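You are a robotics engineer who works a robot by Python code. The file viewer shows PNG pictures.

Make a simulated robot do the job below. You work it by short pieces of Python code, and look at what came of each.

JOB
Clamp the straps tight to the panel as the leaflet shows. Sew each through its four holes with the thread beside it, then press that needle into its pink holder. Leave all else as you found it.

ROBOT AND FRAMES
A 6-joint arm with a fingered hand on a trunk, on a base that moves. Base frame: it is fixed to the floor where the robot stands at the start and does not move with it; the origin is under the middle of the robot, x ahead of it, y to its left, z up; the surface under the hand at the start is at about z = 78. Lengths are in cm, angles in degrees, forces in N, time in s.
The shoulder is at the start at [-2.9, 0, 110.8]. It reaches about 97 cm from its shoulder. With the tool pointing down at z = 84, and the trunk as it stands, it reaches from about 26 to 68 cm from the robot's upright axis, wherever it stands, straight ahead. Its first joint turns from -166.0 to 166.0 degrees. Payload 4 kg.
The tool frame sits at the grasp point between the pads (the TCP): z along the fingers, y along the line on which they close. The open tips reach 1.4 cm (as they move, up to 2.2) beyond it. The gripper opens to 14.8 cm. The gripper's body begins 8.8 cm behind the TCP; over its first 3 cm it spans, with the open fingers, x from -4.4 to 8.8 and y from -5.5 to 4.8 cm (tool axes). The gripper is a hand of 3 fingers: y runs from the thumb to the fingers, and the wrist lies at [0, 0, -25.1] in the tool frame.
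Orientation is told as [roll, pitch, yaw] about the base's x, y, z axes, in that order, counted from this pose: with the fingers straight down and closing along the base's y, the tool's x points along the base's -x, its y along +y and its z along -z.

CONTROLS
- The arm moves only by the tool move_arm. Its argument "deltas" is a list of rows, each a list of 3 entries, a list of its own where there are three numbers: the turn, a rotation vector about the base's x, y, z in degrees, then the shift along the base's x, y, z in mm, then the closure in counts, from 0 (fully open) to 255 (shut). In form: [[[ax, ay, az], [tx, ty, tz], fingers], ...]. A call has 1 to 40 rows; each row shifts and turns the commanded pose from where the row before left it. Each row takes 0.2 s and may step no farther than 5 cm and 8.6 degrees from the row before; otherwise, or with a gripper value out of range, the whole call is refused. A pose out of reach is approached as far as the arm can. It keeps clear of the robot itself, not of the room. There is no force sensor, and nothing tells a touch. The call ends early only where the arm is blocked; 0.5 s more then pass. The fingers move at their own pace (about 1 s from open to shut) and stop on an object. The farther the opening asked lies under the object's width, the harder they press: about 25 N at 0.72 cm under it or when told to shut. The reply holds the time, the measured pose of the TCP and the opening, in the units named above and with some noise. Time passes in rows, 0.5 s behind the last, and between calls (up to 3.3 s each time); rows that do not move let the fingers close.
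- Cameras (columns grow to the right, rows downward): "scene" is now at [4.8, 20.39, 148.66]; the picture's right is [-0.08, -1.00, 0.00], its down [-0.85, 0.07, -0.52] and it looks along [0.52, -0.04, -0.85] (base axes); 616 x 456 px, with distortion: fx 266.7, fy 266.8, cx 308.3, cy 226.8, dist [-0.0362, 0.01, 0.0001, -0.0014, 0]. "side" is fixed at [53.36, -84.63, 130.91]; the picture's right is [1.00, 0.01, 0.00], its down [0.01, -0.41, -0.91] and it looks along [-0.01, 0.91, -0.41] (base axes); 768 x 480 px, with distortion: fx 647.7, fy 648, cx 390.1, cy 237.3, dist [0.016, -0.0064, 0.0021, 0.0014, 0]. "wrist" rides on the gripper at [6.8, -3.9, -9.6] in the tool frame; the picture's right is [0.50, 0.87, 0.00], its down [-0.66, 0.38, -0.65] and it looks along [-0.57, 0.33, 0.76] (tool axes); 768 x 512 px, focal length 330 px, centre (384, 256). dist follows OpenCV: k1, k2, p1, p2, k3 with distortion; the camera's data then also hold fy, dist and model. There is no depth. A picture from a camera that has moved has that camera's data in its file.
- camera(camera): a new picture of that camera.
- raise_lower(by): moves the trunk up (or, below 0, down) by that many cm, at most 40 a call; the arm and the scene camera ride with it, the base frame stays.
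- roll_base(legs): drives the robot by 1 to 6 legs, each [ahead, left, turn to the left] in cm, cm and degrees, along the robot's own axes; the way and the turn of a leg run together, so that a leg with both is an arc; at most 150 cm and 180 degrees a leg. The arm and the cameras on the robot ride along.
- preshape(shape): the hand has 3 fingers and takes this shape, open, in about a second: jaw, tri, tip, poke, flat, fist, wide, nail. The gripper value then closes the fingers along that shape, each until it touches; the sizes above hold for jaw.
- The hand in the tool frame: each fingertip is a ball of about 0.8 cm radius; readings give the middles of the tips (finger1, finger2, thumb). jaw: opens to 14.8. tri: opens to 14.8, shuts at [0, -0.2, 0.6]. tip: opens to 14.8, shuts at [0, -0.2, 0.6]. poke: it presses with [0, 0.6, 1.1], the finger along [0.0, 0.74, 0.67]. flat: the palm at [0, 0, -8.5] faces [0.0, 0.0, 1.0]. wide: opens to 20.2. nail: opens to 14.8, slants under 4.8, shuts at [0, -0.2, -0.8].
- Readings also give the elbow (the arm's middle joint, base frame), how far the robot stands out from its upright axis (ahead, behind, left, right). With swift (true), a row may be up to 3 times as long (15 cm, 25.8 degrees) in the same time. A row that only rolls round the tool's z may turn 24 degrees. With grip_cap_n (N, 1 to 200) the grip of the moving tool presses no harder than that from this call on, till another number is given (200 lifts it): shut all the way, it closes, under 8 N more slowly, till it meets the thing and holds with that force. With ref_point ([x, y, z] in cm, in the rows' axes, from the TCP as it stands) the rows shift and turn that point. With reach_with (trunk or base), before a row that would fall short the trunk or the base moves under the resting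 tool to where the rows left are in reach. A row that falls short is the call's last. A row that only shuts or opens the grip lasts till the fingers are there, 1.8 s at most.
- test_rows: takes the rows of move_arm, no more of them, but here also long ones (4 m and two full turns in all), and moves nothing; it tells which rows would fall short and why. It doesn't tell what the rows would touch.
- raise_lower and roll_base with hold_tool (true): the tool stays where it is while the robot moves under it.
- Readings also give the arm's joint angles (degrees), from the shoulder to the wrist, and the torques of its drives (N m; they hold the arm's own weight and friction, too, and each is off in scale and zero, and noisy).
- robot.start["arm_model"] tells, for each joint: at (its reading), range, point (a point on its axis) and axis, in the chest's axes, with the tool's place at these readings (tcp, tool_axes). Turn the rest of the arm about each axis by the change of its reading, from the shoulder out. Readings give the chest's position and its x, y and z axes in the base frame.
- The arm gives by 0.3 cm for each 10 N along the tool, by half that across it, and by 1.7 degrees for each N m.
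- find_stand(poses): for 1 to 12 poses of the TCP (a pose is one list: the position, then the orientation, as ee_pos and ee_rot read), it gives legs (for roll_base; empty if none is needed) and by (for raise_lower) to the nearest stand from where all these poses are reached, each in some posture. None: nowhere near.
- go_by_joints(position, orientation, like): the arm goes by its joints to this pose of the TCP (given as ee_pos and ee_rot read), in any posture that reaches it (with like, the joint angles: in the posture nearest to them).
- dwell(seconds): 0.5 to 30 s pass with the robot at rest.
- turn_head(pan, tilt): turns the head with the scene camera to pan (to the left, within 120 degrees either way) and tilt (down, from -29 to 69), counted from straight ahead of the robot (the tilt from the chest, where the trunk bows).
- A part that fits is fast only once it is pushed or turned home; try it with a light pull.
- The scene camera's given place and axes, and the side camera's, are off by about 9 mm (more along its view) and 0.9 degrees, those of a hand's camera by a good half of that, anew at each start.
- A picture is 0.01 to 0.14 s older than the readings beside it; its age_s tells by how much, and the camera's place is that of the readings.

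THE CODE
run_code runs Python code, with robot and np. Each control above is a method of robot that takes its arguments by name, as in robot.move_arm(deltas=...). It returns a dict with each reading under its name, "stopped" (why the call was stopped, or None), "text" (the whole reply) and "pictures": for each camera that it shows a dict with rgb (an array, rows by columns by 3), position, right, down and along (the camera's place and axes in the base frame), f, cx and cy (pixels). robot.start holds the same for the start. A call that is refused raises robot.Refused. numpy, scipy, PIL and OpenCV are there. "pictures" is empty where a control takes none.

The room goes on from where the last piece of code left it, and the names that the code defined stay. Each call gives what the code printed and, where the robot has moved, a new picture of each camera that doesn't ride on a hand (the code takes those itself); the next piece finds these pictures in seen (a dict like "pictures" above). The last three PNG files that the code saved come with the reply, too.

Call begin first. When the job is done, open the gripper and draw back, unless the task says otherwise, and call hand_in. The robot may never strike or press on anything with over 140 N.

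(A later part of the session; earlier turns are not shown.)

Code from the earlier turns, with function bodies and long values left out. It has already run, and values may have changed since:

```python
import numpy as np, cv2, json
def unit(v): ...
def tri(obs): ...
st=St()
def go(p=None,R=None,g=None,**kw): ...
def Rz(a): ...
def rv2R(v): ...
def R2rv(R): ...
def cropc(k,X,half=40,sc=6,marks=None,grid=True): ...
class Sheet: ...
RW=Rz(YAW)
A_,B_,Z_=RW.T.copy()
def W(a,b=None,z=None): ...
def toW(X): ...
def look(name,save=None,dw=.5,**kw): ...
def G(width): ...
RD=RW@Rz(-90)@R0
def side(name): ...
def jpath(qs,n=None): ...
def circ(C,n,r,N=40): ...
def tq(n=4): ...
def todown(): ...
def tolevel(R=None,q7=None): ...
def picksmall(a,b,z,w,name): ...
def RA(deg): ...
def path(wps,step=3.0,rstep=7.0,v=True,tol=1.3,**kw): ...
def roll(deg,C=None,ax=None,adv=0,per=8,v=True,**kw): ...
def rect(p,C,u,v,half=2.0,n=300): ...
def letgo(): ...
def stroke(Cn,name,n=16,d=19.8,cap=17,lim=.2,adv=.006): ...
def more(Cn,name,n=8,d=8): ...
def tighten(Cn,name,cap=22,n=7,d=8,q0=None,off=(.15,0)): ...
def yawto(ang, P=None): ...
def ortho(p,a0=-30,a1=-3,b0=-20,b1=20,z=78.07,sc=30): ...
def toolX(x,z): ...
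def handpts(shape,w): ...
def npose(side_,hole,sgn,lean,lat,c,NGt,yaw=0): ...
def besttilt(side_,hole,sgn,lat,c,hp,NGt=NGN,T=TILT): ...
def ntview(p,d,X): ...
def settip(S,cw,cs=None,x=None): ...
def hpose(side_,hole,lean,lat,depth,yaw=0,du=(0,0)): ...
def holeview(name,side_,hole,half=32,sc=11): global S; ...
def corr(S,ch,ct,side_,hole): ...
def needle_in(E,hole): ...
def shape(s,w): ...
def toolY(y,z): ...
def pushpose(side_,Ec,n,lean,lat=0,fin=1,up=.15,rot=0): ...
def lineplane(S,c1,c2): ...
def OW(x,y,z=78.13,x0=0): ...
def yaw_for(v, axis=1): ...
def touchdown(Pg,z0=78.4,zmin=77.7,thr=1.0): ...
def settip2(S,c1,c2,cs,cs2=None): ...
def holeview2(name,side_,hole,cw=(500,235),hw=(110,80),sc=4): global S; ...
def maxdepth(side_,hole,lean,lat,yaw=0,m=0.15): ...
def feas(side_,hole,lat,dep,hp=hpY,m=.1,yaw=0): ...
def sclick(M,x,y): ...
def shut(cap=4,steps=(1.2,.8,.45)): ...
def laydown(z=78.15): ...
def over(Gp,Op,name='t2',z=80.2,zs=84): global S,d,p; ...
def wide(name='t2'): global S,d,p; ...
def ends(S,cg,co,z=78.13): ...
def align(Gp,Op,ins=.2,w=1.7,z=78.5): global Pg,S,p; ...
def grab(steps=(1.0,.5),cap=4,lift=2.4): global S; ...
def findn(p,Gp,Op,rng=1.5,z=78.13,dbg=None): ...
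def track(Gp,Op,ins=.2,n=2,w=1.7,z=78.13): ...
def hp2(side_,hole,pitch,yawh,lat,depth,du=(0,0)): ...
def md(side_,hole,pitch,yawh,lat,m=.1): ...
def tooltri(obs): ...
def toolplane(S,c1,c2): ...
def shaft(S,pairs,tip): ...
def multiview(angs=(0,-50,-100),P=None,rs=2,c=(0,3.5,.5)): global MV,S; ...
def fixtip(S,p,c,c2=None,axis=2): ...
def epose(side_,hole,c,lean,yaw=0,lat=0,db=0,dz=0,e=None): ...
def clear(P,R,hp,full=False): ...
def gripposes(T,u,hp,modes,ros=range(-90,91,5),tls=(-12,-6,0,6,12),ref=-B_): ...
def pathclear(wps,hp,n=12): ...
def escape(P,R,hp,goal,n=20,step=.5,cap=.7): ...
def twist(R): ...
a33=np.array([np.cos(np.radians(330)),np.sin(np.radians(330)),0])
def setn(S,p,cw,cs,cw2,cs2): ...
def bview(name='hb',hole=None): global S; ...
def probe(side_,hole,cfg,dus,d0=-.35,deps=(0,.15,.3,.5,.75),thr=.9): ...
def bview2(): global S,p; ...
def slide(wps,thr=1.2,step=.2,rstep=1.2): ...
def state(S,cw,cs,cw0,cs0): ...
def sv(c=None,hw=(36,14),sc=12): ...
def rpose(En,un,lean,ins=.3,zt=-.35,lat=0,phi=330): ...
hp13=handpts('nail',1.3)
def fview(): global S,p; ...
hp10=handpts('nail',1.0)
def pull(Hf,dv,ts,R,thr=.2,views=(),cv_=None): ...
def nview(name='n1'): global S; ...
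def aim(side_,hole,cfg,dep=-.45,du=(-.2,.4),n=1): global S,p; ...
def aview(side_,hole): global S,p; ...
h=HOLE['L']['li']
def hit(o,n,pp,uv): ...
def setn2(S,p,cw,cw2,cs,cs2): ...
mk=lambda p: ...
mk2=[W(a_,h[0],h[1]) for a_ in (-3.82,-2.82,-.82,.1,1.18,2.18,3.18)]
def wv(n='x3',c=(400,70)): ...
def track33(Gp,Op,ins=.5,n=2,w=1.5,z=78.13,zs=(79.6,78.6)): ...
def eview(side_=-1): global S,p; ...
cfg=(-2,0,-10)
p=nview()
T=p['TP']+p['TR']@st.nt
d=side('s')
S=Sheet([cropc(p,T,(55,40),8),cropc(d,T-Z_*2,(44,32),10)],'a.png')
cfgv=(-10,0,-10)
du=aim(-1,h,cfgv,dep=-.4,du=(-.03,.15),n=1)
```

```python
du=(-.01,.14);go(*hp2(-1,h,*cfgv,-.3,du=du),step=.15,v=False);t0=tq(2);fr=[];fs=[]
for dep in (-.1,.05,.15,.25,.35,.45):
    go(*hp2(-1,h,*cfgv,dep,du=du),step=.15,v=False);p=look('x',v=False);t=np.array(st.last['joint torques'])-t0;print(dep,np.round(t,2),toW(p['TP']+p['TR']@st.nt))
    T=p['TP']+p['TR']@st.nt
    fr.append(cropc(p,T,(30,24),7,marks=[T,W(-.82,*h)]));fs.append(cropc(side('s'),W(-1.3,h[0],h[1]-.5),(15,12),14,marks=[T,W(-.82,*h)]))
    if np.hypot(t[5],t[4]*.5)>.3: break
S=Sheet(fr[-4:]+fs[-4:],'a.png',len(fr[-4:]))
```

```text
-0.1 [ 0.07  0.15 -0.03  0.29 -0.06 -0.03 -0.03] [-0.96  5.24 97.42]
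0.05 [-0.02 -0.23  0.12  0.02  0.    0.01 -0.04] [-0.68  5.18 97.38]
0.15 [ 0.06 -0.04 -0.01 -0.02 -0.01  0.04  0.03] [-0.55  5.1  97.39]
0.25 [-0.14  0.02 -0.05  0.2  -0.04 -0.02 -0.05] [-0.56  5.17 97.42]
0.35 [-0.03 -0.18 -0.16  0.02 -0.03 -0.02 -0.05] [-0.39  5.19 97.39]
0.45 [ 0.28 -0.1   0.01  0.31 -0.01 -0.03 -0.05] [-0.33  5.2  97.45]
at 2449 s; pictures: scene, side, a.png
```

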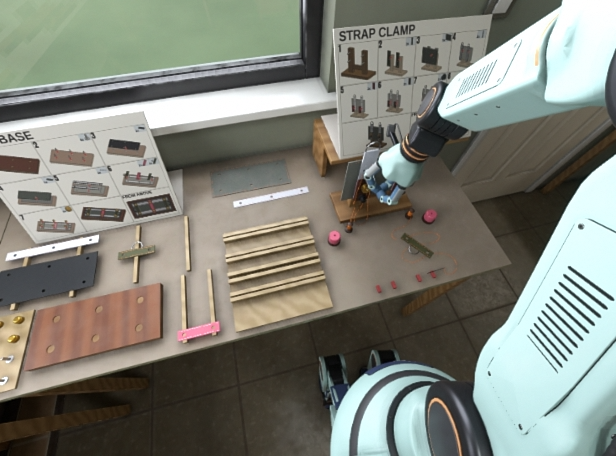

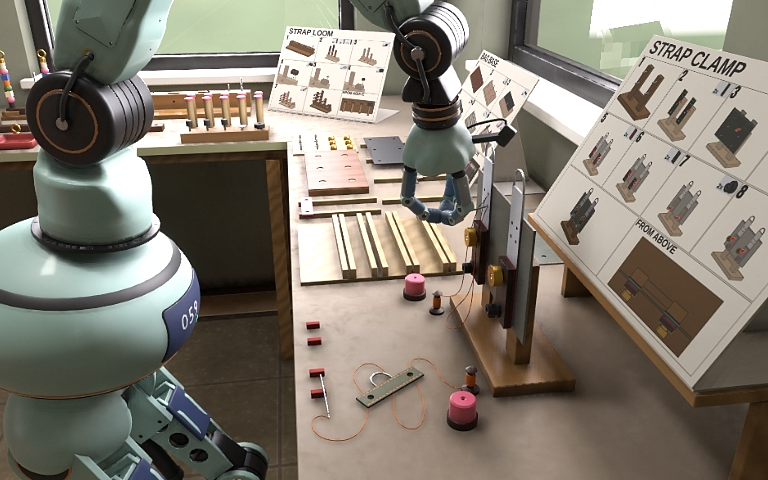

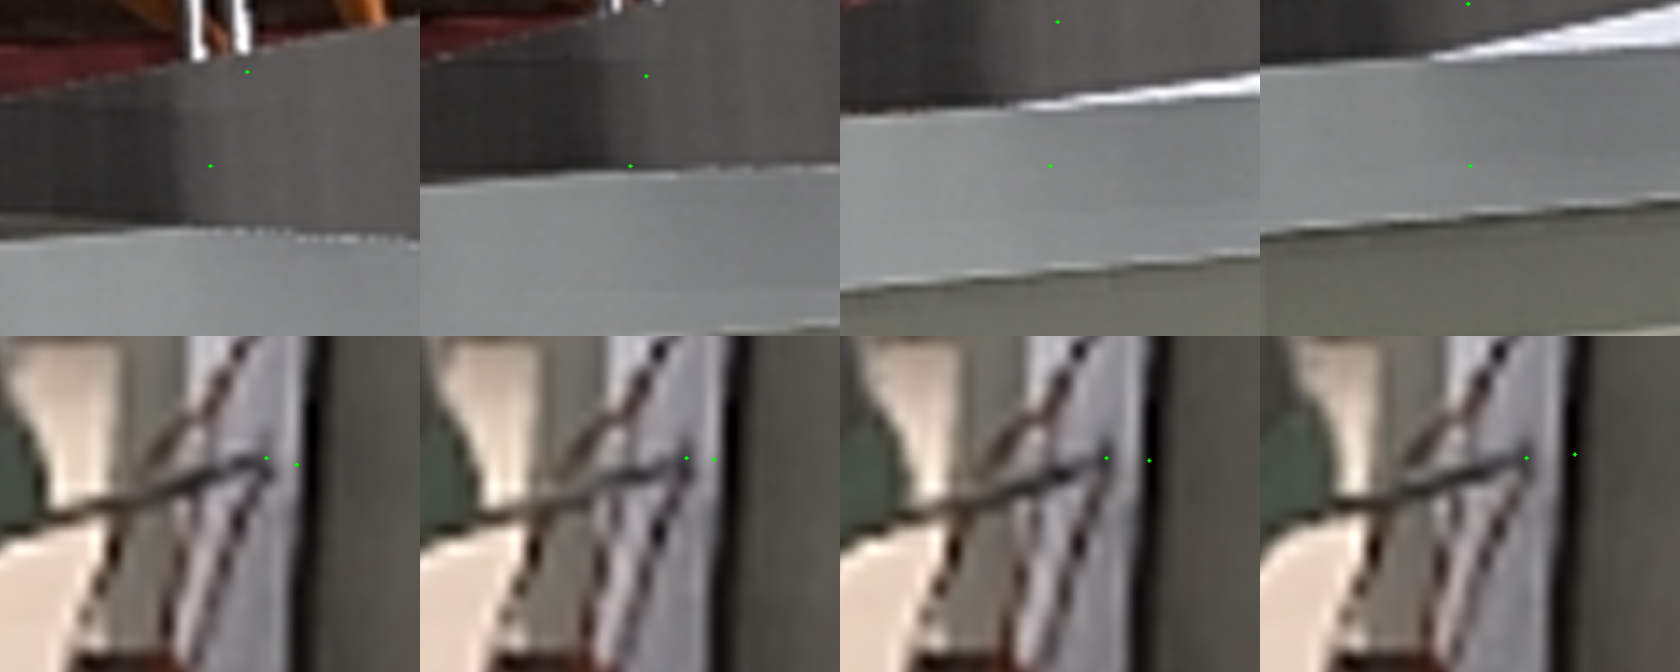

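```python
cfg=(-3,0,-10);dq=(du[0],du[1]-.03)
ok=slide([hp2(-1,h,*cfg,.45,du=dq)],thr=1.0,step=.15,rstep=1)
ok=ok and slide([hp2(-1,h,*cfg,d_,du=dq) for d_ in (.6,.75,.9,1.1,1.3,1.6)],thr=1.0,step=.15)
p=look('x2',v=False);d=side('s');print(toW(p['TP']+p['TR']@st.nt))
S=Sheet([cropc(p,(420,100),(176,128),2.5,marks=mk2),cropc(d,W(-2,*h),(44,32),10,marks=mk2)],'a.png')
```

```text
F6 [0.2, -0.0, 0.3, 0.6]
F6 [-0.2, -0.0, 0.1, -0.1, -0.5, 0.1]
[ 0.89  5.24 97.52]
at 2457 s; pictures: scene, side, a.png
```

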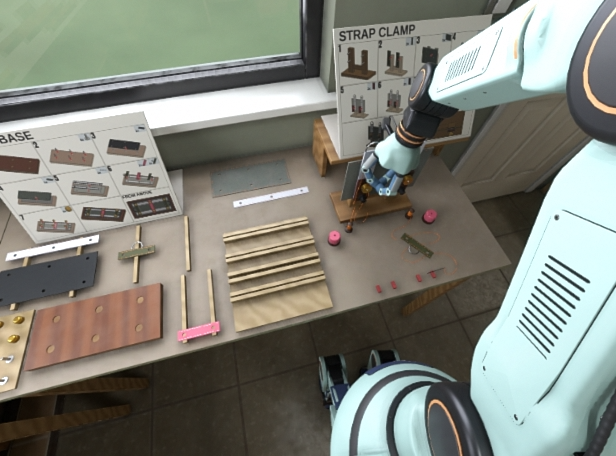

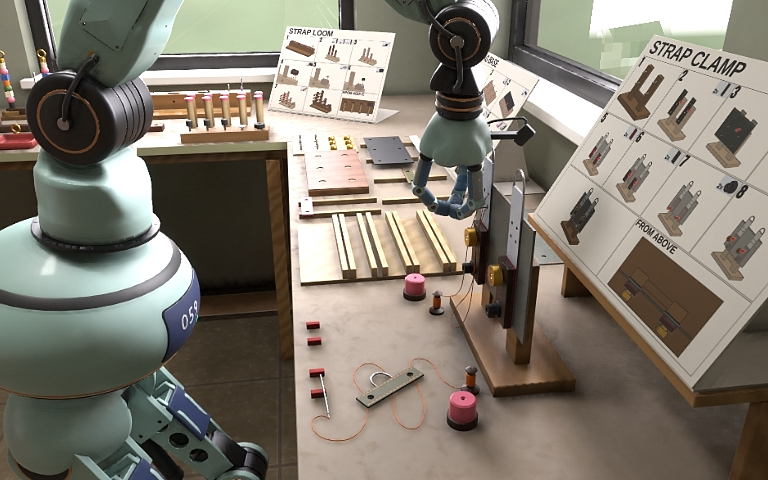

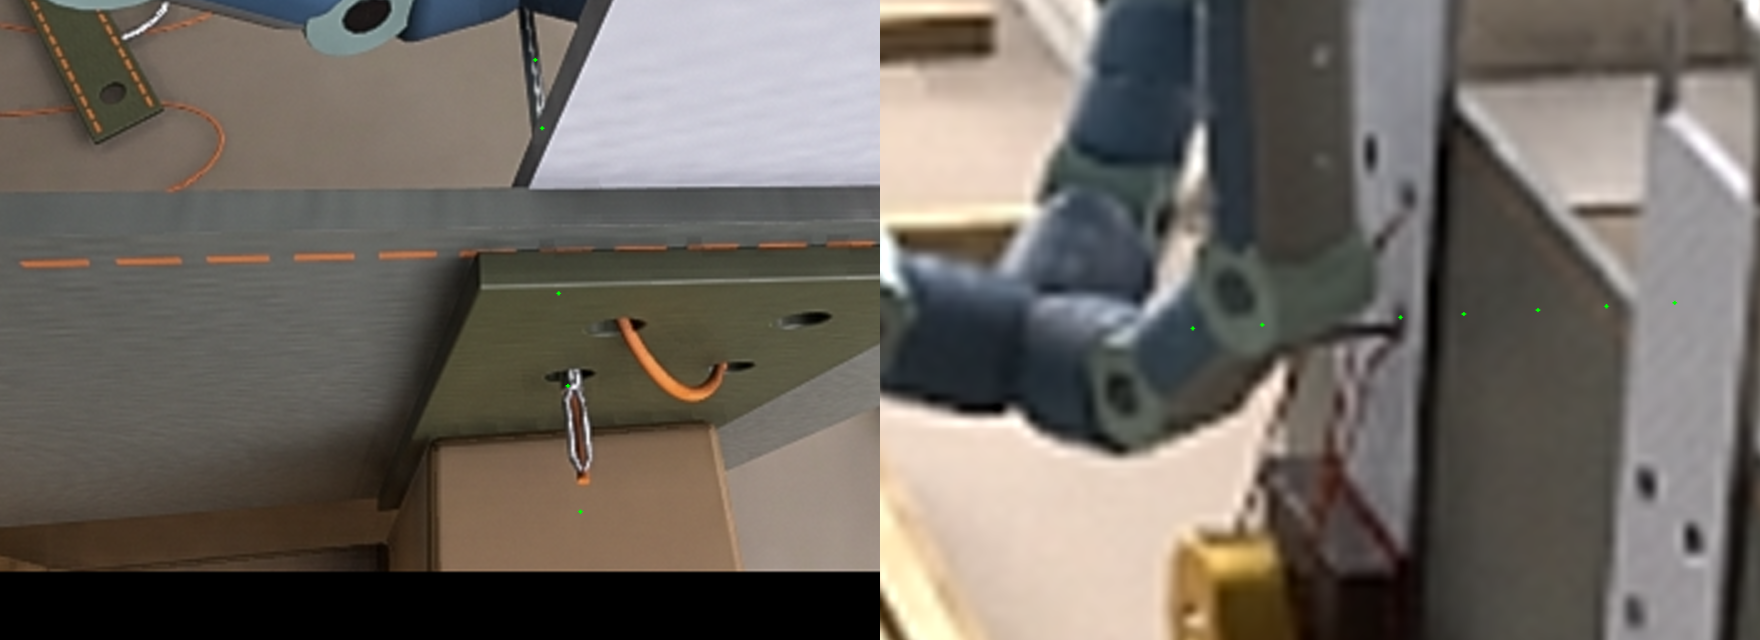

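```python
pin=st.ng+unit(st.nt-st.ng)*.6;print(pin,toW(st.p+st.R@pin),toW(p['TP']+p['TR']@pin))
for yw in (-122,-125,-128): print(yw,np.degrees(np.linalg.norm(R2rv(epose(-1,h,5,1,yw,-10)[1]@st.R.T))))
for c,lean in ((4.5,3),(3.8,6),(3.2,10),(2.7,14),(2.4,17),(2.2,19),(2.2,22)):
    print(c,lean,[round(float(clear(*epose(-1,h,c,lean,yw,la,0,0,pin),hp10,True)[0]),2) for yw,la in ((-120,-10),(-124,-10),(-120,-5),(-124,-5),(-120,0))])
print(clear(*epose(-1,h,2.2,19,-122,-10,0,0,pin),hp10,True))
```

```text
[ 0.31 -0.22 -0.16] [-5.76  5.24 97.25] [-5.65  5.22 97.19]
-122 2.6813626308489535
-125 0.38262698946637247
-128 3.332128893982279
4.5 3 [1.06, 0.98, 0.75, 0.83, 0.59]
3.8 6 [0.95, 0.86, 0.66, 0.74, 0.47]
3.2 10 [0.93, 0.61, 0.81, 0.87, 0.62]
2.7 14 [0.73, 0.44, 0.76, 0.58, 0.85]
2.4 17 [0.62, 0.35, 0.65, 0.42, 0.67]
2.2 19 [0.5, 0.26, 0.52, 0.3, 0.52]
2.2 22 [0.6, 0.4, 0.6, 0.41, 0.6]
(np.float64(0.38), array([ 0.  , -4.09, -2.22,  0.8 ]), array([ -0.83,  -0.5 ,   4.25,   8.05,  85.  , 104.  ]), np.float64(10.25), array([ 2.94,  1.7 , -1.32,  0.8 ]))
at 2457 s; pictures: none, as the robot has not moved
```

```python
db,dz=0.,.1
ok=slide([epose(-1,h,4.4,4,-124,-10,db,dz-.15,pin),epose(-1,h,3.8,7,-123,-10,db,dz-.05,pin),epose(-1,h,3.2,11,-122,-9,db,dz,pin),epose(-1,h,2.7,16,-121,-8,db,dz,pin),epose(-1,h,2.35,20,-121,-8,db,dz,pin)],thr=1.5)
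p=look('x2',v=False);d=side('s');print(toW(p['TP']+p['TR']@pin),st.last['fingertips'])
S=Sheet([cropc(p,(420,100),(176,128),2.5,marks=mk2),cropc(d,W(-1,*h),(44,32),10,marks=mk2)],'a.png')
```

```text
STOP force [-0.0, -0.6, -0.5, -0.4, -1.6] [ 0.11 -0.25 -0.23 -0.5   0.07 -0.39 -0.06]
[-4.2   5.22 97.39] [[0.53, 0.26, -0.62], [-0.48, 0.35, -0.61], [0.01, -0.41, -0.77]]
at 2462 s; pictures: scene, side, a.png
```

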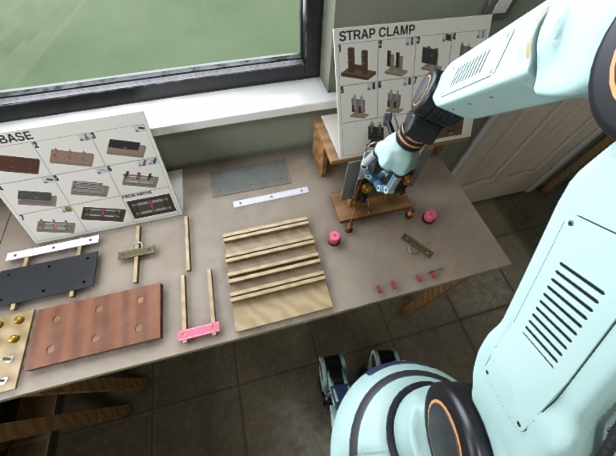

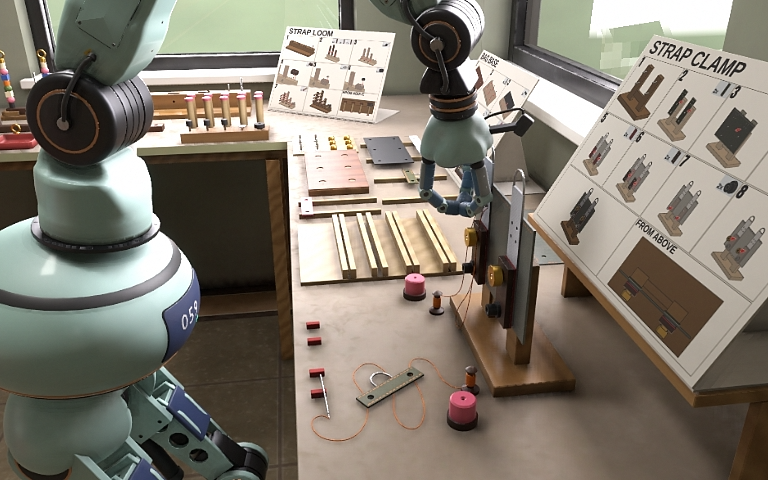

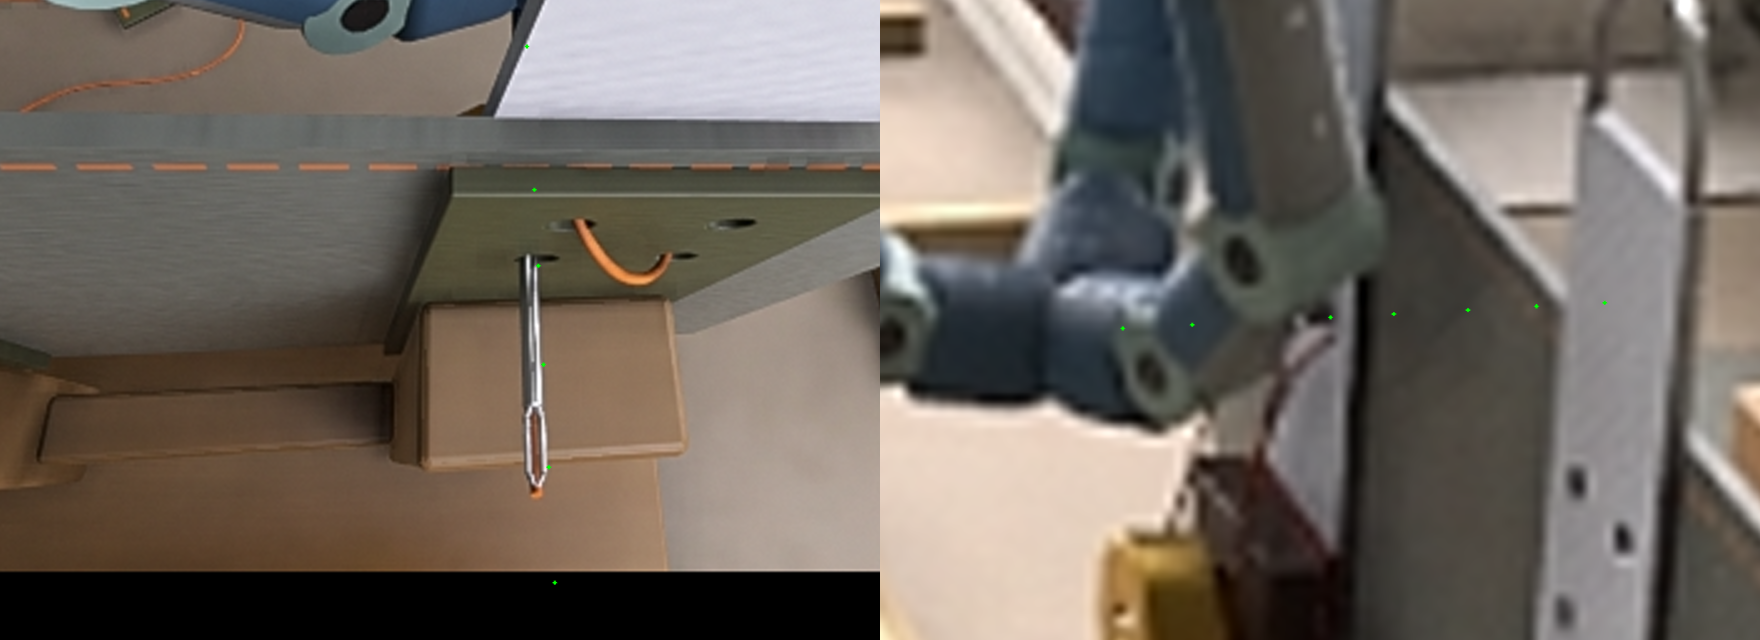

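```python
ok=slide([epose(-1,h,3.1,11,-122,-9,db,dz,pin),epose(-1,h,2.7,15,-121,-8,db,dz,pin),epose(-1,h,2.35,19,-121,-8,db,dz,pin)],thr=2.5)
p=look('x2',v=False);d=side('s');print(toW(p['TP']+p['TR']@pin),st.last['fingertips'],st.last['joint torques'])
S=Sheet([cropc(p,(420,100),(176,128),2.5,marks=mk2),cropc(d,W(-1,*h),(44,32),10,marks=mk2)],'a.png')
```

```text
STOP force [-0.8, -1.3, -0.9, -2.2, -2.2, -3.0] [-0.39 -0.47 -0.07 -2.55  0.19 -0.74 -0.01]
[-3.16  5.22 97.38] [[0.53, 0.26, -0.62], [-0.48, 0.35, -0.61], [0.04, -0.43, -0.72]] [0.17, -13.94, 0.62, -11.0, 0.05, -0.81, -0.1]
at 2468 s; pictures: scene, side, a.png
```

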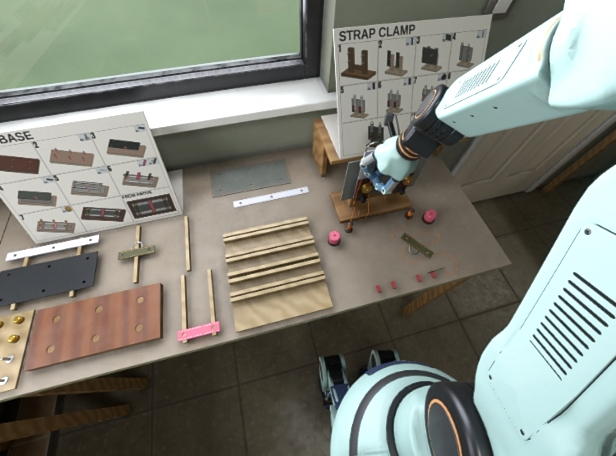

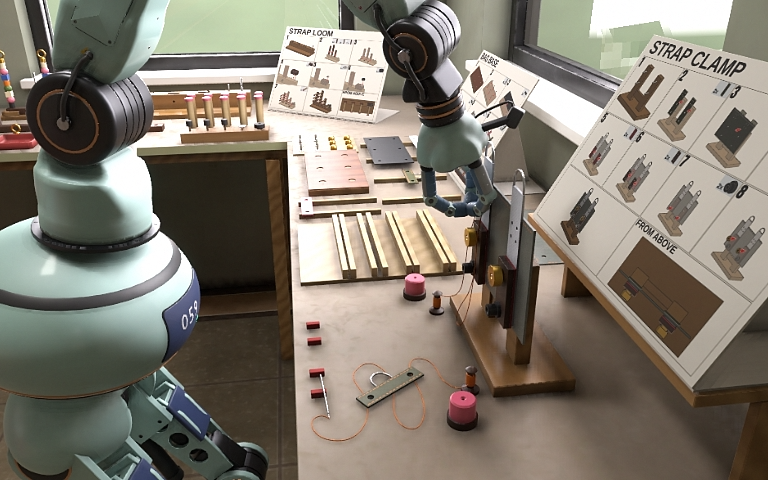

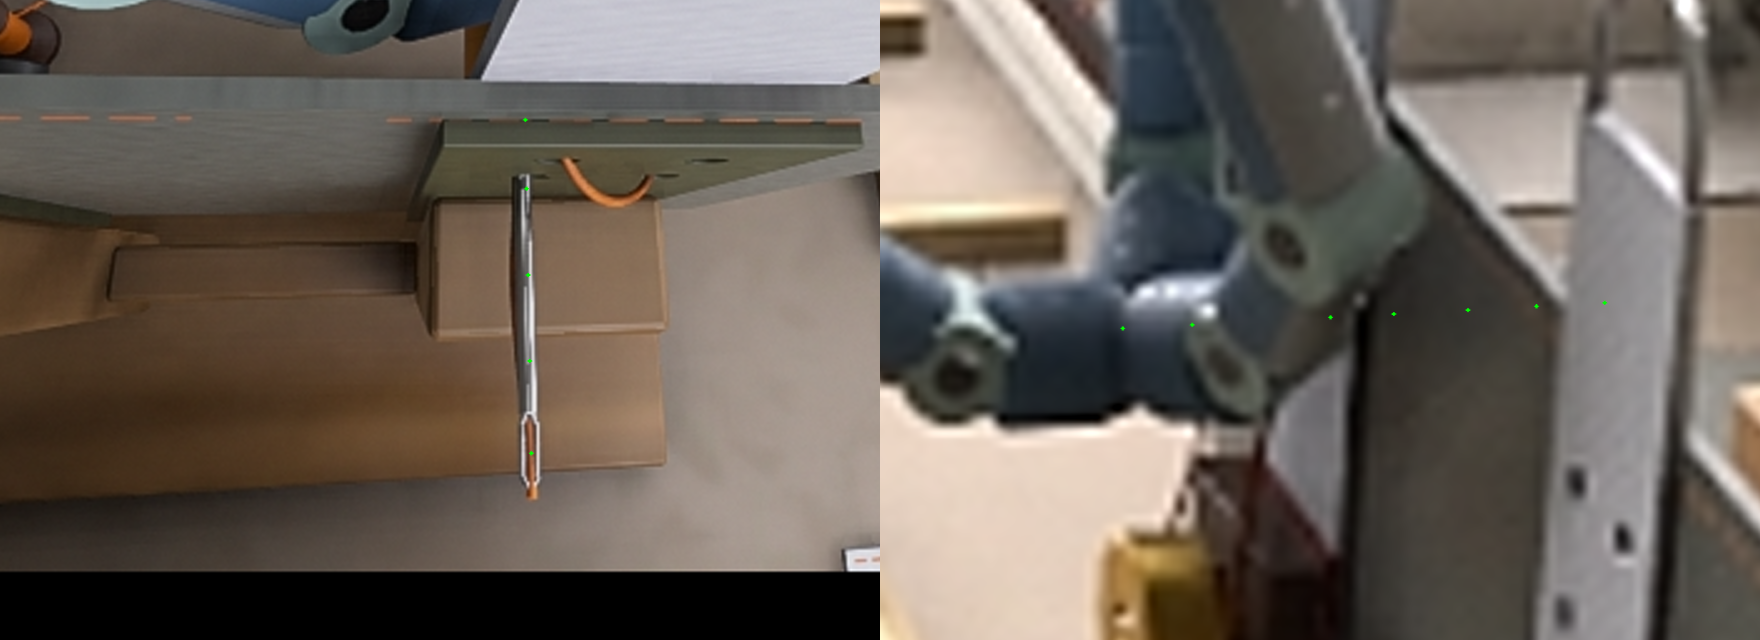

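```python
En=W(3.55,h[0],h[1]-.1);un=-A_
Pq,Rq=rpose(En,un,11,ins=.3,zt=-.3)
print(toW(Pq),clear(Pq,Rq,hp13,True))
for la in (-8,0,8): print(la,clear(*rpose(En,un,11,ins=.3,zt=-.3,lat=la),hp13,True)[0],clear(*(lambda q:(q[0]+A_*1.2+Z_*.5,q[1]))(rpose(En,un,11,ins=.3,zt=-.3,lat=la)),hp13,True)[0])
print(st.last['joint angles'])
```

```text
[ 3.18  5.25 96.94] (np.float64(0.56), array([ 0.  , -5.57, -4.02,  0.92]), array([ -0.52,  -0.2 , -11.5 ,  11.5 ,  84.  , 101.  ]), np.float64(0.65), array([-4.82,  2.78, -4.02,  0.92]))
-8 0.5 1.44
0 0.56 1.01
8 0.5 0.88
[6.1, 13.6, 0.0, 116.8, 28.7, 28.1, 82.7]
at 2468 s; pictures: none, as the robot has not moved
```

```python
def wv(n='x3',c=(384,90)):
    p=look(n,v=False,dw=0.5);return cropc(p,c,(110,80),2.5,marks=mk2)
def toback(En,lean=11,lat=-4,back=1.6,up=.6):
    b_=toW(st.p)[1]
    path([(st.p-A_*1.5+Z_*1.0,st.R),(W(-7.5,b_,104),Rz(-120)@RD),(W(-5,b_,110),Rz(-120)@RD)],step=2.5,rstep=5,v=False,tol=2)
    Pq,Rq=rpose(En,-A_,lean,ins=.3,zt=-.3,lat=lat)
    path([(W(-1,b_,110),Rz(-60)@RD),(W(3,b_,110),Rz(0)@RD),(W(6,b_,109),Rz(60)@RD),(Pq+A_*(back+.6)+Z_*5,Rq),(Pq+A_*back+Z_*up,Rq)],step=3,rstep=8,v=False,tol=2)
Pq,Rq=rpose(En,-A_,11,ins=.3,zt=-.3,lat=-4);b_=5.2
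print(pathclear([(st.p-A_*2.1+Z_*1.0,st.R),(W(-7.5,b_,104),Rz(-120)@RD),(W(-5,b_,110),Rz(-120)@RD),(W(-1,b_,110),Rz(-60)@RD),(W(3,b_,110),Rz(0)@RD),(W(6,b_,109),Rz(60)@RD),(Pq+A_*2.2+Z_*5,Rq),(Pq+A_*1.6+Z_*.6,Rq)],hp13))
```

```text
[np.float64(0.54), np.float64(2.64), np.float64(3.34), np.float64(3.25), np.float64(3.16), np.float64(3.56), np.float64(1.16), np.float64(-0.46)]
at 2468 s; pictures: none, as the robot has not moved
```

```python
for lean in (6,9,11):
  for bk,up in ((0,0),(0,1.5),(.4,1.5),(.4,4),(.8,6)):
    Pq,Rq=rpose(En,-A_,lean,ins=.3,zt=-.3,lat=0);c_=clear(Pq+A_*bk+Z_*up,Rq,hp13,True);print(lean,bk,up,c_[0],c_[3],end=' | ')
  print()
```

```text
6 0 0 -0.04 1.14 | 6 0 1.5 0.58 1.87 | 6 0.4 1.5 0.98 1.52 | 6 0.4 4 1.61 2.74 | 6 0.8 6 1.99 3.36 | 
9 0 0 0.41 0.84 | 9 0 1.5 0.67 1.57 | 9 0.4 1.5 1.07 1.22 | 9 0.4 4 1.71 2.44 | 9 0.8 6 2.09 3.06 | 
11 0 0 0.56 0.65 | 11 0 1.5 0.73 1.38 | 11 0.4 1.5 1.13 1.03 | 11 0.4 4 1.78 2.25 | 11 0.8 6 2.15 2.87 | 
at 2468 s; pictures: none, as the robot has not moved
```

```python
def toback(En,lean=10,lat=0,back=.3,up=1.8,b_=None):
    b_=toW(st.p)[1] if b_ is None else b_
    Pq,Rq=rpose(En,-A_,lean,ins=.3,zt=-.3,lat=lat)
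    path([(st.p-A_*1.5+Z_*1.0,st.R),(W(-7.5,b_,104),Rz(-120)@RD),(W(-5,b_,110),Rz(-120)@RD),(W(-1,b_,110),Rz(-60)@RD),(W(3,b_,110),Rz(0)@RD),(W(6,b_,109),Rz(60)@RD),(Pq+A_*.8+Z_*6,Rq),(Pq+A_*back+Z_*up,Rq)],step=3,rstep=8,v=False,tol=2)
go(g=G(.45),v=False);fr=[wv()]
go(st.p-A_*.6,st.R,G(.9),step=.3,v=False);fr.append(wv());st.g=G(1.3)
toback(En)
p=look('hb',v=False);d=side('hbs');print(st.last['t'])
fr.append(cropc(p,(384,215),(110,80),2.5,marks=mk2));fr.append(cropc(d,W(1.5,*h),(27.5,20),10,marks=mk2))
S=Sheet(fr,'a.png',2)
```

```text
2480.3
at 2480 s; pictures: scene, side, a.png
```

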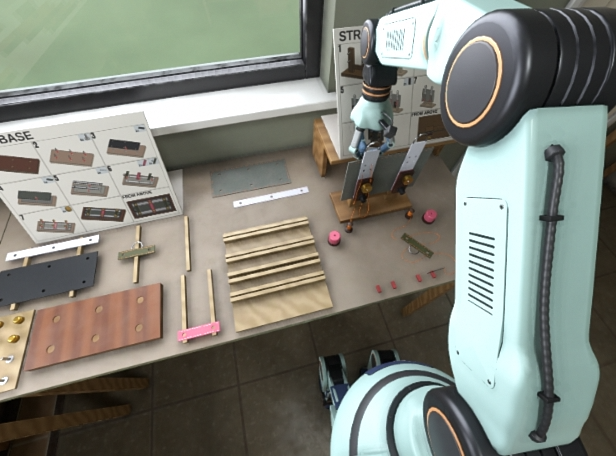

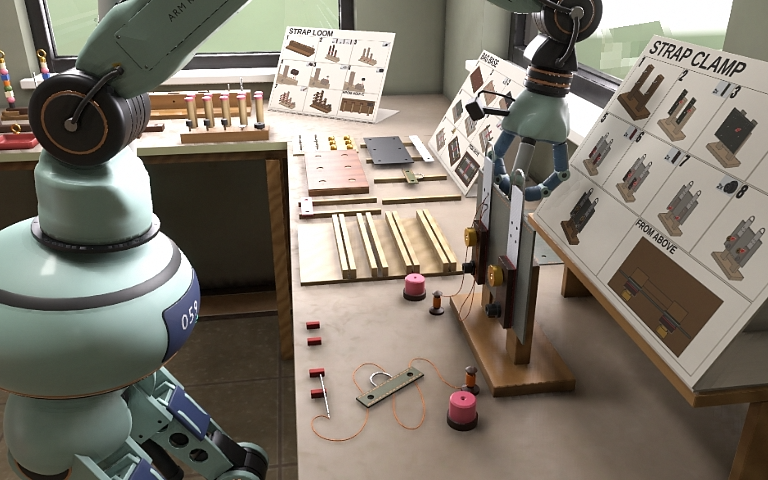

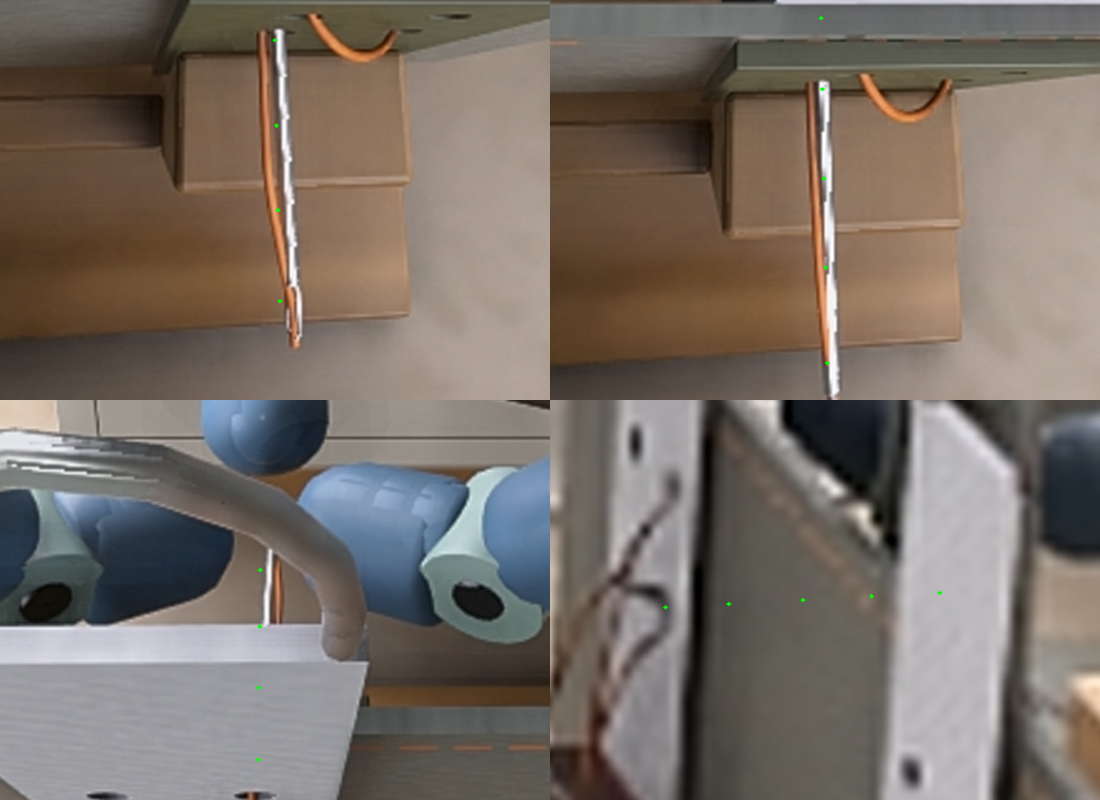

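```python
p0=p;d0=d
p=look('hb2',v=False,dw=0.5);d=side('hbs2')
S=Sheet([cropc(p0,(384,190),(176,128),2.5,marks=mk2),cropc(d0,W(1.5,h[0],96),(44,32),10,marks=mk2),cropc(p,(384,190),(176,128),2.5,marks=mk2),cropc(d,W(1.5,h[0],96),(44,32),10,marks=mk2)],'a.png',2)
```

```text
at 2481 s; pictures: scene, side, a.png
```

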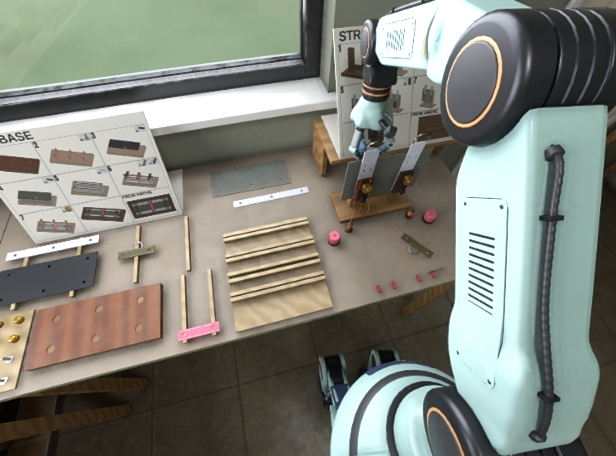

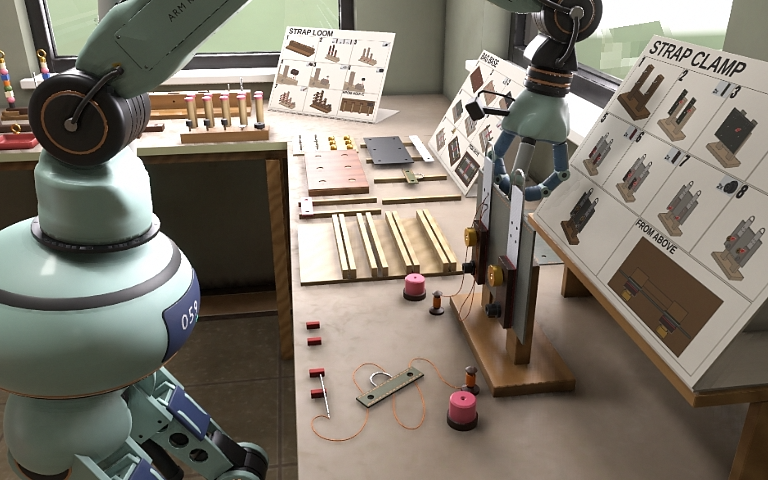

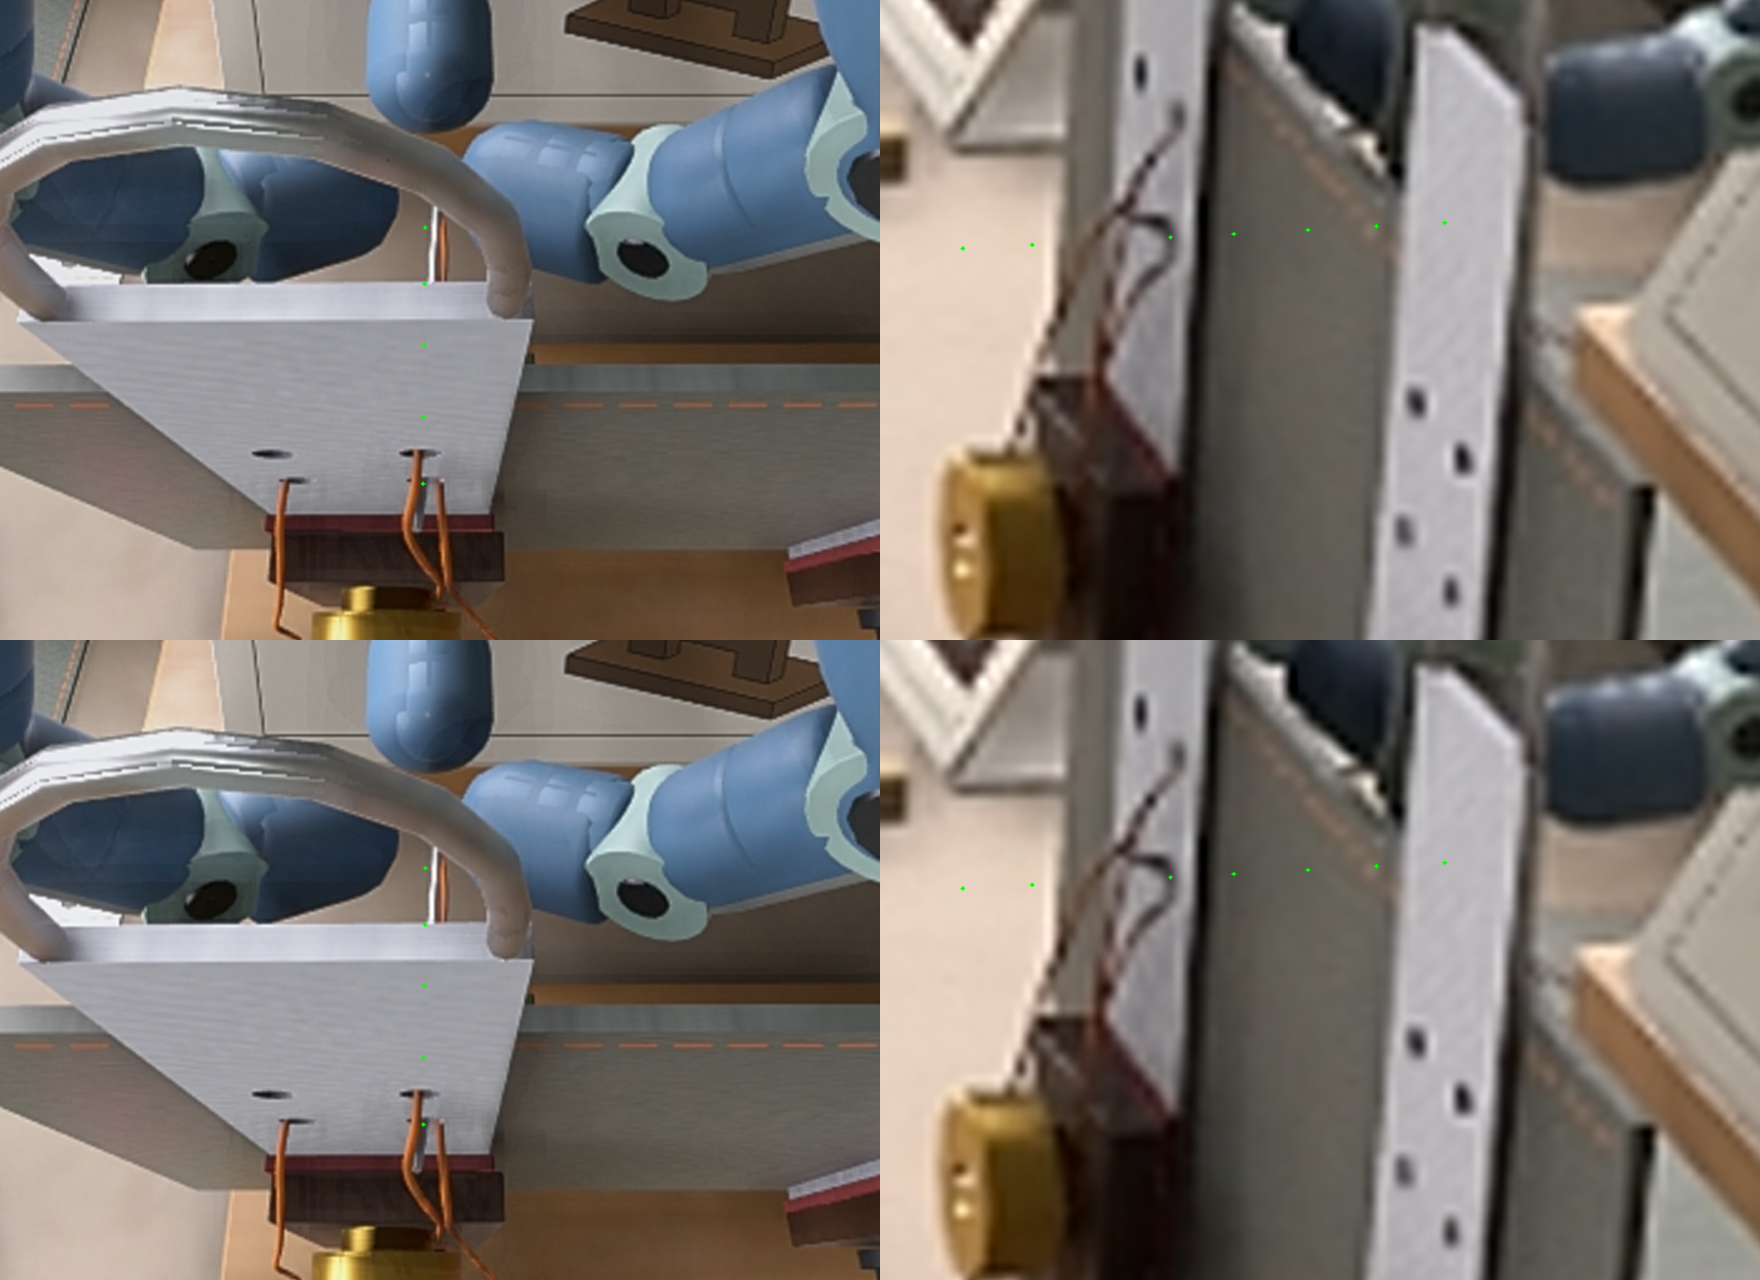

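```python
En=W(5.3,5.0,95.9)
for lean in (0,-6,-10,-14):
    Pq,Rq=rpose(En,-A_,lean,ins=.3,zt=-.1);c_=clear(Pq,Rq,hp13,True);print(lean,c_[0],c_[1],c_[2],c_[3])
Pa=W(6.5,4.0,103.5);Ra=rpose(En,-A_,8,lat=-12)[1];Pb=W(5.6,5.2,99.5);Rb=rpose(En,-A_,-3,lat=-14)[1]
print(pathclear([(Pa,Ra),(Pb,Rb)],hp13))
```

```text
0 0.55 [  3.12  -1.8  -10.     1.3 ] [ -0.85  -0.45   4.98   5.38 104.   106.56] -0.36
-6 -0.47 [  3.12  -1.8  -10.     1.3 ] [ -0.85  -0.45   4.98   5.38 104.   106.56] 0.33
-10 -1.12 [  3.12  -1.8  -10.     1.3 ] [ -0.85  -0.45   4.98   5.38 104.   106.56] 0.79
-14 -1.28 [  3.6   0.  -10.    1.3] [ -0.85  -0.45   6.62   7.02 104.   106.75] 1.03
[np.float64(1.04), np.float64(1.18)]
at 2481 s; pictures: none, as the robot has not moved
```

```python
un=unit(W(-1.52,5.33,97.73)-En)
def bpose(En,un,s,lean,lat,dy,zt=-.1):
    R=rv2R(-A_*np.radians(lat))@rv2R(B_*np.radians(lean))@Rz(60+dy)@RD
    return En+un*s-R@(a33*.45+[0,0,zt]),R
res=[]
for lean in (4,0,-4,-8,-12):
  for lat in (-30,-22,-15,0,15,22,30):
    for dy in (-20,-10,0,10,20):
        c_=clear(*bpose(En,un,.8,lean,lat,dy),hp13,True);res.append((min(c_[0],c_[3]),lean,lat,dy,c_[0],c_[3]))
res.sort(reverse=True)
for r_ in res[:14]: print(np.round(r_,2))
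print([np.round(r_,2) for r_ in res if r_[1]>=0][:6])
go(Pa,Ra,step=1.5,v=False);p1=look('v1',v=False)
go(Pb,Rb,step=1.,v=False);p2=look('v2',v=False);d=side('s')
mk=[En,En+un*2,En+un*4]
S=Sheet([cropc(p1,En+un*1.5,(73.34,80),4,marks=mk),cropc(p2,En+un*1.5,(73.34,80),4,marks=mk),cropc(d,En,(18.335,20),16,marks=mk)],'a.png')
```

```text
[  0.37  -8.   -30.     0.     0.74   0.37]
[  0.33  -4.   -22.    10.     0.36   0.33]
[  0.27  -8.   -22.     0.     0.27   0.51]
[  0.26  -4.    30.   -10.     0.29   0.26]
[  0.26  -4.   -30.    10.     0.49   0.26]
[  0.19  -8.   -30.    10.     0.19   0.7 ]
[  0.18  -4.   -15.    10.     0.18   0.35]
[  0.16  -8.   -22.   -10.     0.16   0.4 ]
[  0.16  -8.   -30.   -10.     0.16   0.19]
[  0.14  -4.   -15.     0.     0.35   0.14]
[  0.09  -4.   -15.   -10.     0.41   0.09]
[  0.08 -12.   -30.     0.     0.08   0.83]
[ 0.06 -4.   22.    0.    0.07  0.06]
[  0.06  -4.    22.   -10.     0.06   0.33]
[array([  0.04,   0.  ,  30.  , -20.  ,   0.04,   0.33]), array([ -0.01,   0.  , -30.  ,  20.  ,  -0.01,   0.33]), array([ -0.02,   0.  ,  22.  , -20.  ,  -0.02,   0.32]), array([ -0.02,   0.  , -22.  ,  20.  ,  -0.02,   0.32]), array([ -0.03,   0.  ,  15.  , -20.  ,  -0.03,   0.28]), array([ -0.03,   0.  ,   0.  , -20.  ,  -0.03,   0.08])]
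at 2484 s; pictures: scene, side, a.png
```

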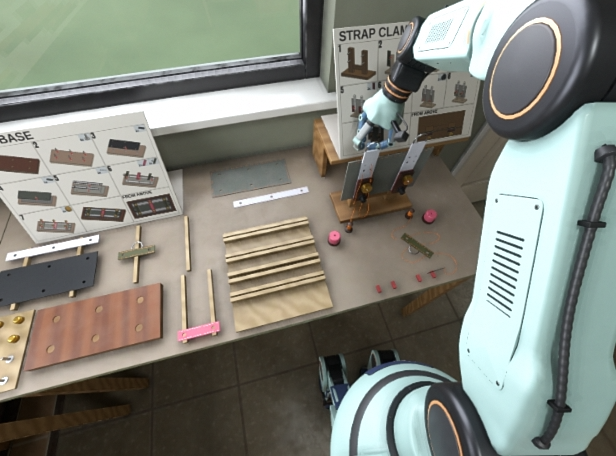

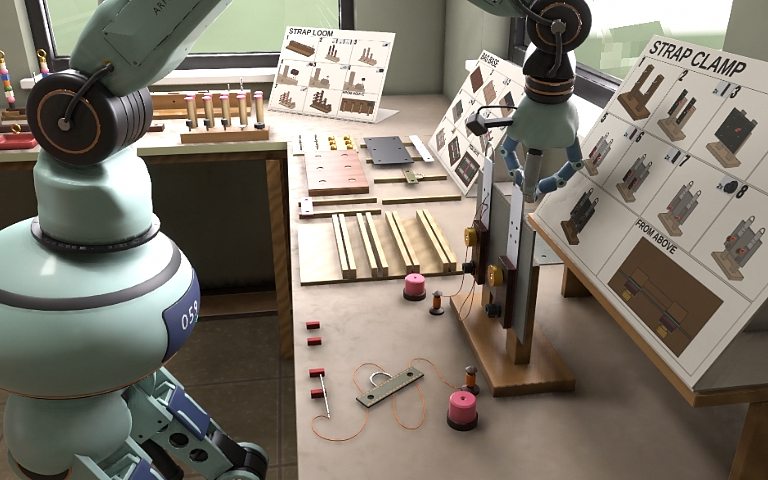

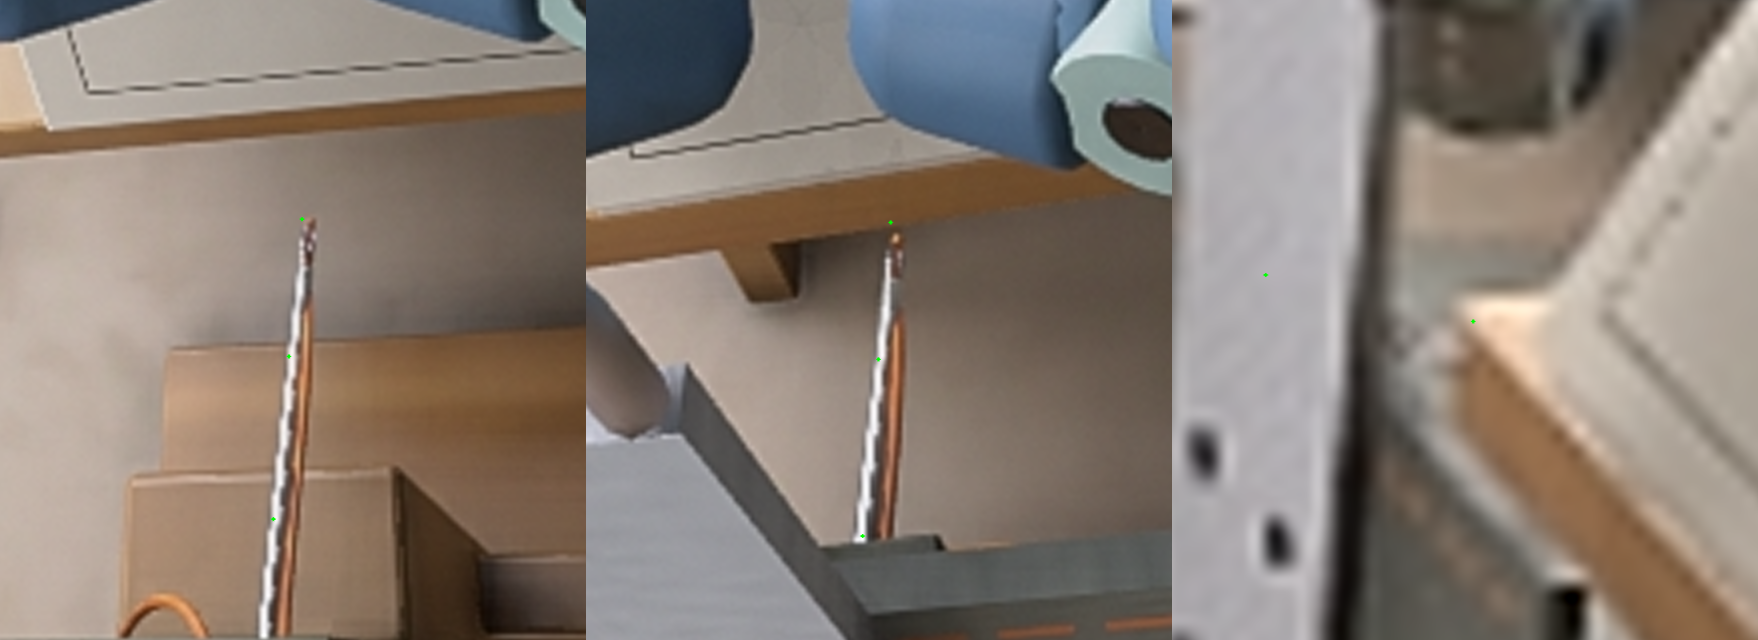

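```python
E1,e=tri([S(310,221),S(897,237)]);print(toW(E1),e)
E2,e=tri([S(310,221),S(897,237),S(1455,362)]);print(toW(E2),e)
En=E2;un=unit(W(-.36,5.25,97.42)-En);print(un@RW,np.linalg.norm(W(-.82,5.25,97.5)-En))
res=[]
for lean in (4,0,-4,-8):
  for lat in (-30,-22,-15,0,15):
    for dy in (-10,0,10,20):
        c_=clear(*bpose(En,un,.8,lean,lat,dy),hp13,True);res.append((min(c_[0],c_[3]),lean,lat,dy,c_[0],c_[3]))
res.sort(reverse=True)
for r_ in res[:12]: print(np.round(r_,2))
print(clear(*bpose(En,un,.8,-4,-15,5),hp13,True))
```

```text
[ 5.42  5.   95.39] [array([0.4, 0. ]), array([-0.5,  0. ])]
[ 5.28  4.98 95.54] [array([ 0.6, -1.5]), array([-0.3, -0.7]), array([ 0.8, -0.2])]
[-0.95  0.04  0.32] 6.413257008718454
[  0.27  -8.   -22.     0.     0.27   0.37]
[  0.23  -8.   -30.     0.     0.62   0.23]
[  0.18  -4.   -22.    10.     0.19   0.18]
[  0.15  -8.   -22.   -10.     0.15   0.25]
[  0.12  -4.   -30.    10.     0.36   0.12]
[  0.11  -4.   -15.    10.     0.11   0.21]
[  0.05  -8.   -30.   -10.     0.15   0.05]
[  0.03  -8.   -30.    10.     0.03   0.55]
[ -0.    -4.   -15.     0.     0.33  -0.  ]
[  0.   -8.  -15.  -10.    0.    0.4]
[ -0.06  -4.   -15.   -10.     0.4   -0.06]
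[ -0.08  -4.   -22.     0.     0.81  -0.08]
(np.float64(0.23), array([  3.6,   0. , -10. ,   1.3]), array([ -0.85,  -0.45,   4.44,   4.84, 104.  , 105.69]), np.float64(0.08), array([-4.82,  2.78, -4.02,  0.92]))
at 2484 s; pictures: none, as the robot has not moved
```

```python
res=[]
for lean in (-5,-6,-7,-8,-9):
  for lat in (-30,-27,-24):
    for dy in (0,3,6):
        c_=clear(*bpose(En,un,.8,lean,lat,dy),hp13,True);res.append((min(c_[0],c_[3]),lean,lat,dy,c_[0],c_[3]))
res.sort(reverse=True);print(np.round(res[:4],2))
_,lean,lat,dy,_,_=res[0]
Pq,Rq=bpose(En,un,.8,lean,lat,dy)
wp=[(Pq+Z_*3.5+A_*1.0,Rq),(Pq+Z_*1.3+A_*.3,Rq)];print(pathclear(wp+[(Pq,Rq)],hp13))
path(wp,step=.8,rstep=3,v=False);p=look('v3',v=False);d=side('s')
off=p['TP']-p['cp'];print(off@RW,st.last['joint angles'],st.last['fingertips'])
mk=[En,En+un*2,En+un*4]
S=Sheet([cropc(p,En+un*1,(110,80),4,marks=mk),cropc(d,En+A_*2+Z_*2,(44,32),10,marks=mk)],'a.png')
```

```text
[[  0.47  -9.   -27.     3.     0.48   0.47]
 [  0.43  -9.   -24.     0.     0.43   0.45]
 [  0.42  -9.   -24.     3.     0.42   0.52]
 [  0.42  -9.   -30.     3.     0.45   0.42]]
[np.float64(1.19), np.float64(0.84), np.float64(0.47)]
[-0.01 -0.08  0.08] [10.7, 32.9, 0.0, 84.6, 35.2, 59.9, -100.4] [[1.18, 0.72, -0.75], [-1.26, 0.65, -0.84], [-0.04, -1.5, -0.82]]
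at 2487 s; pictures: scene, side, a.png
```

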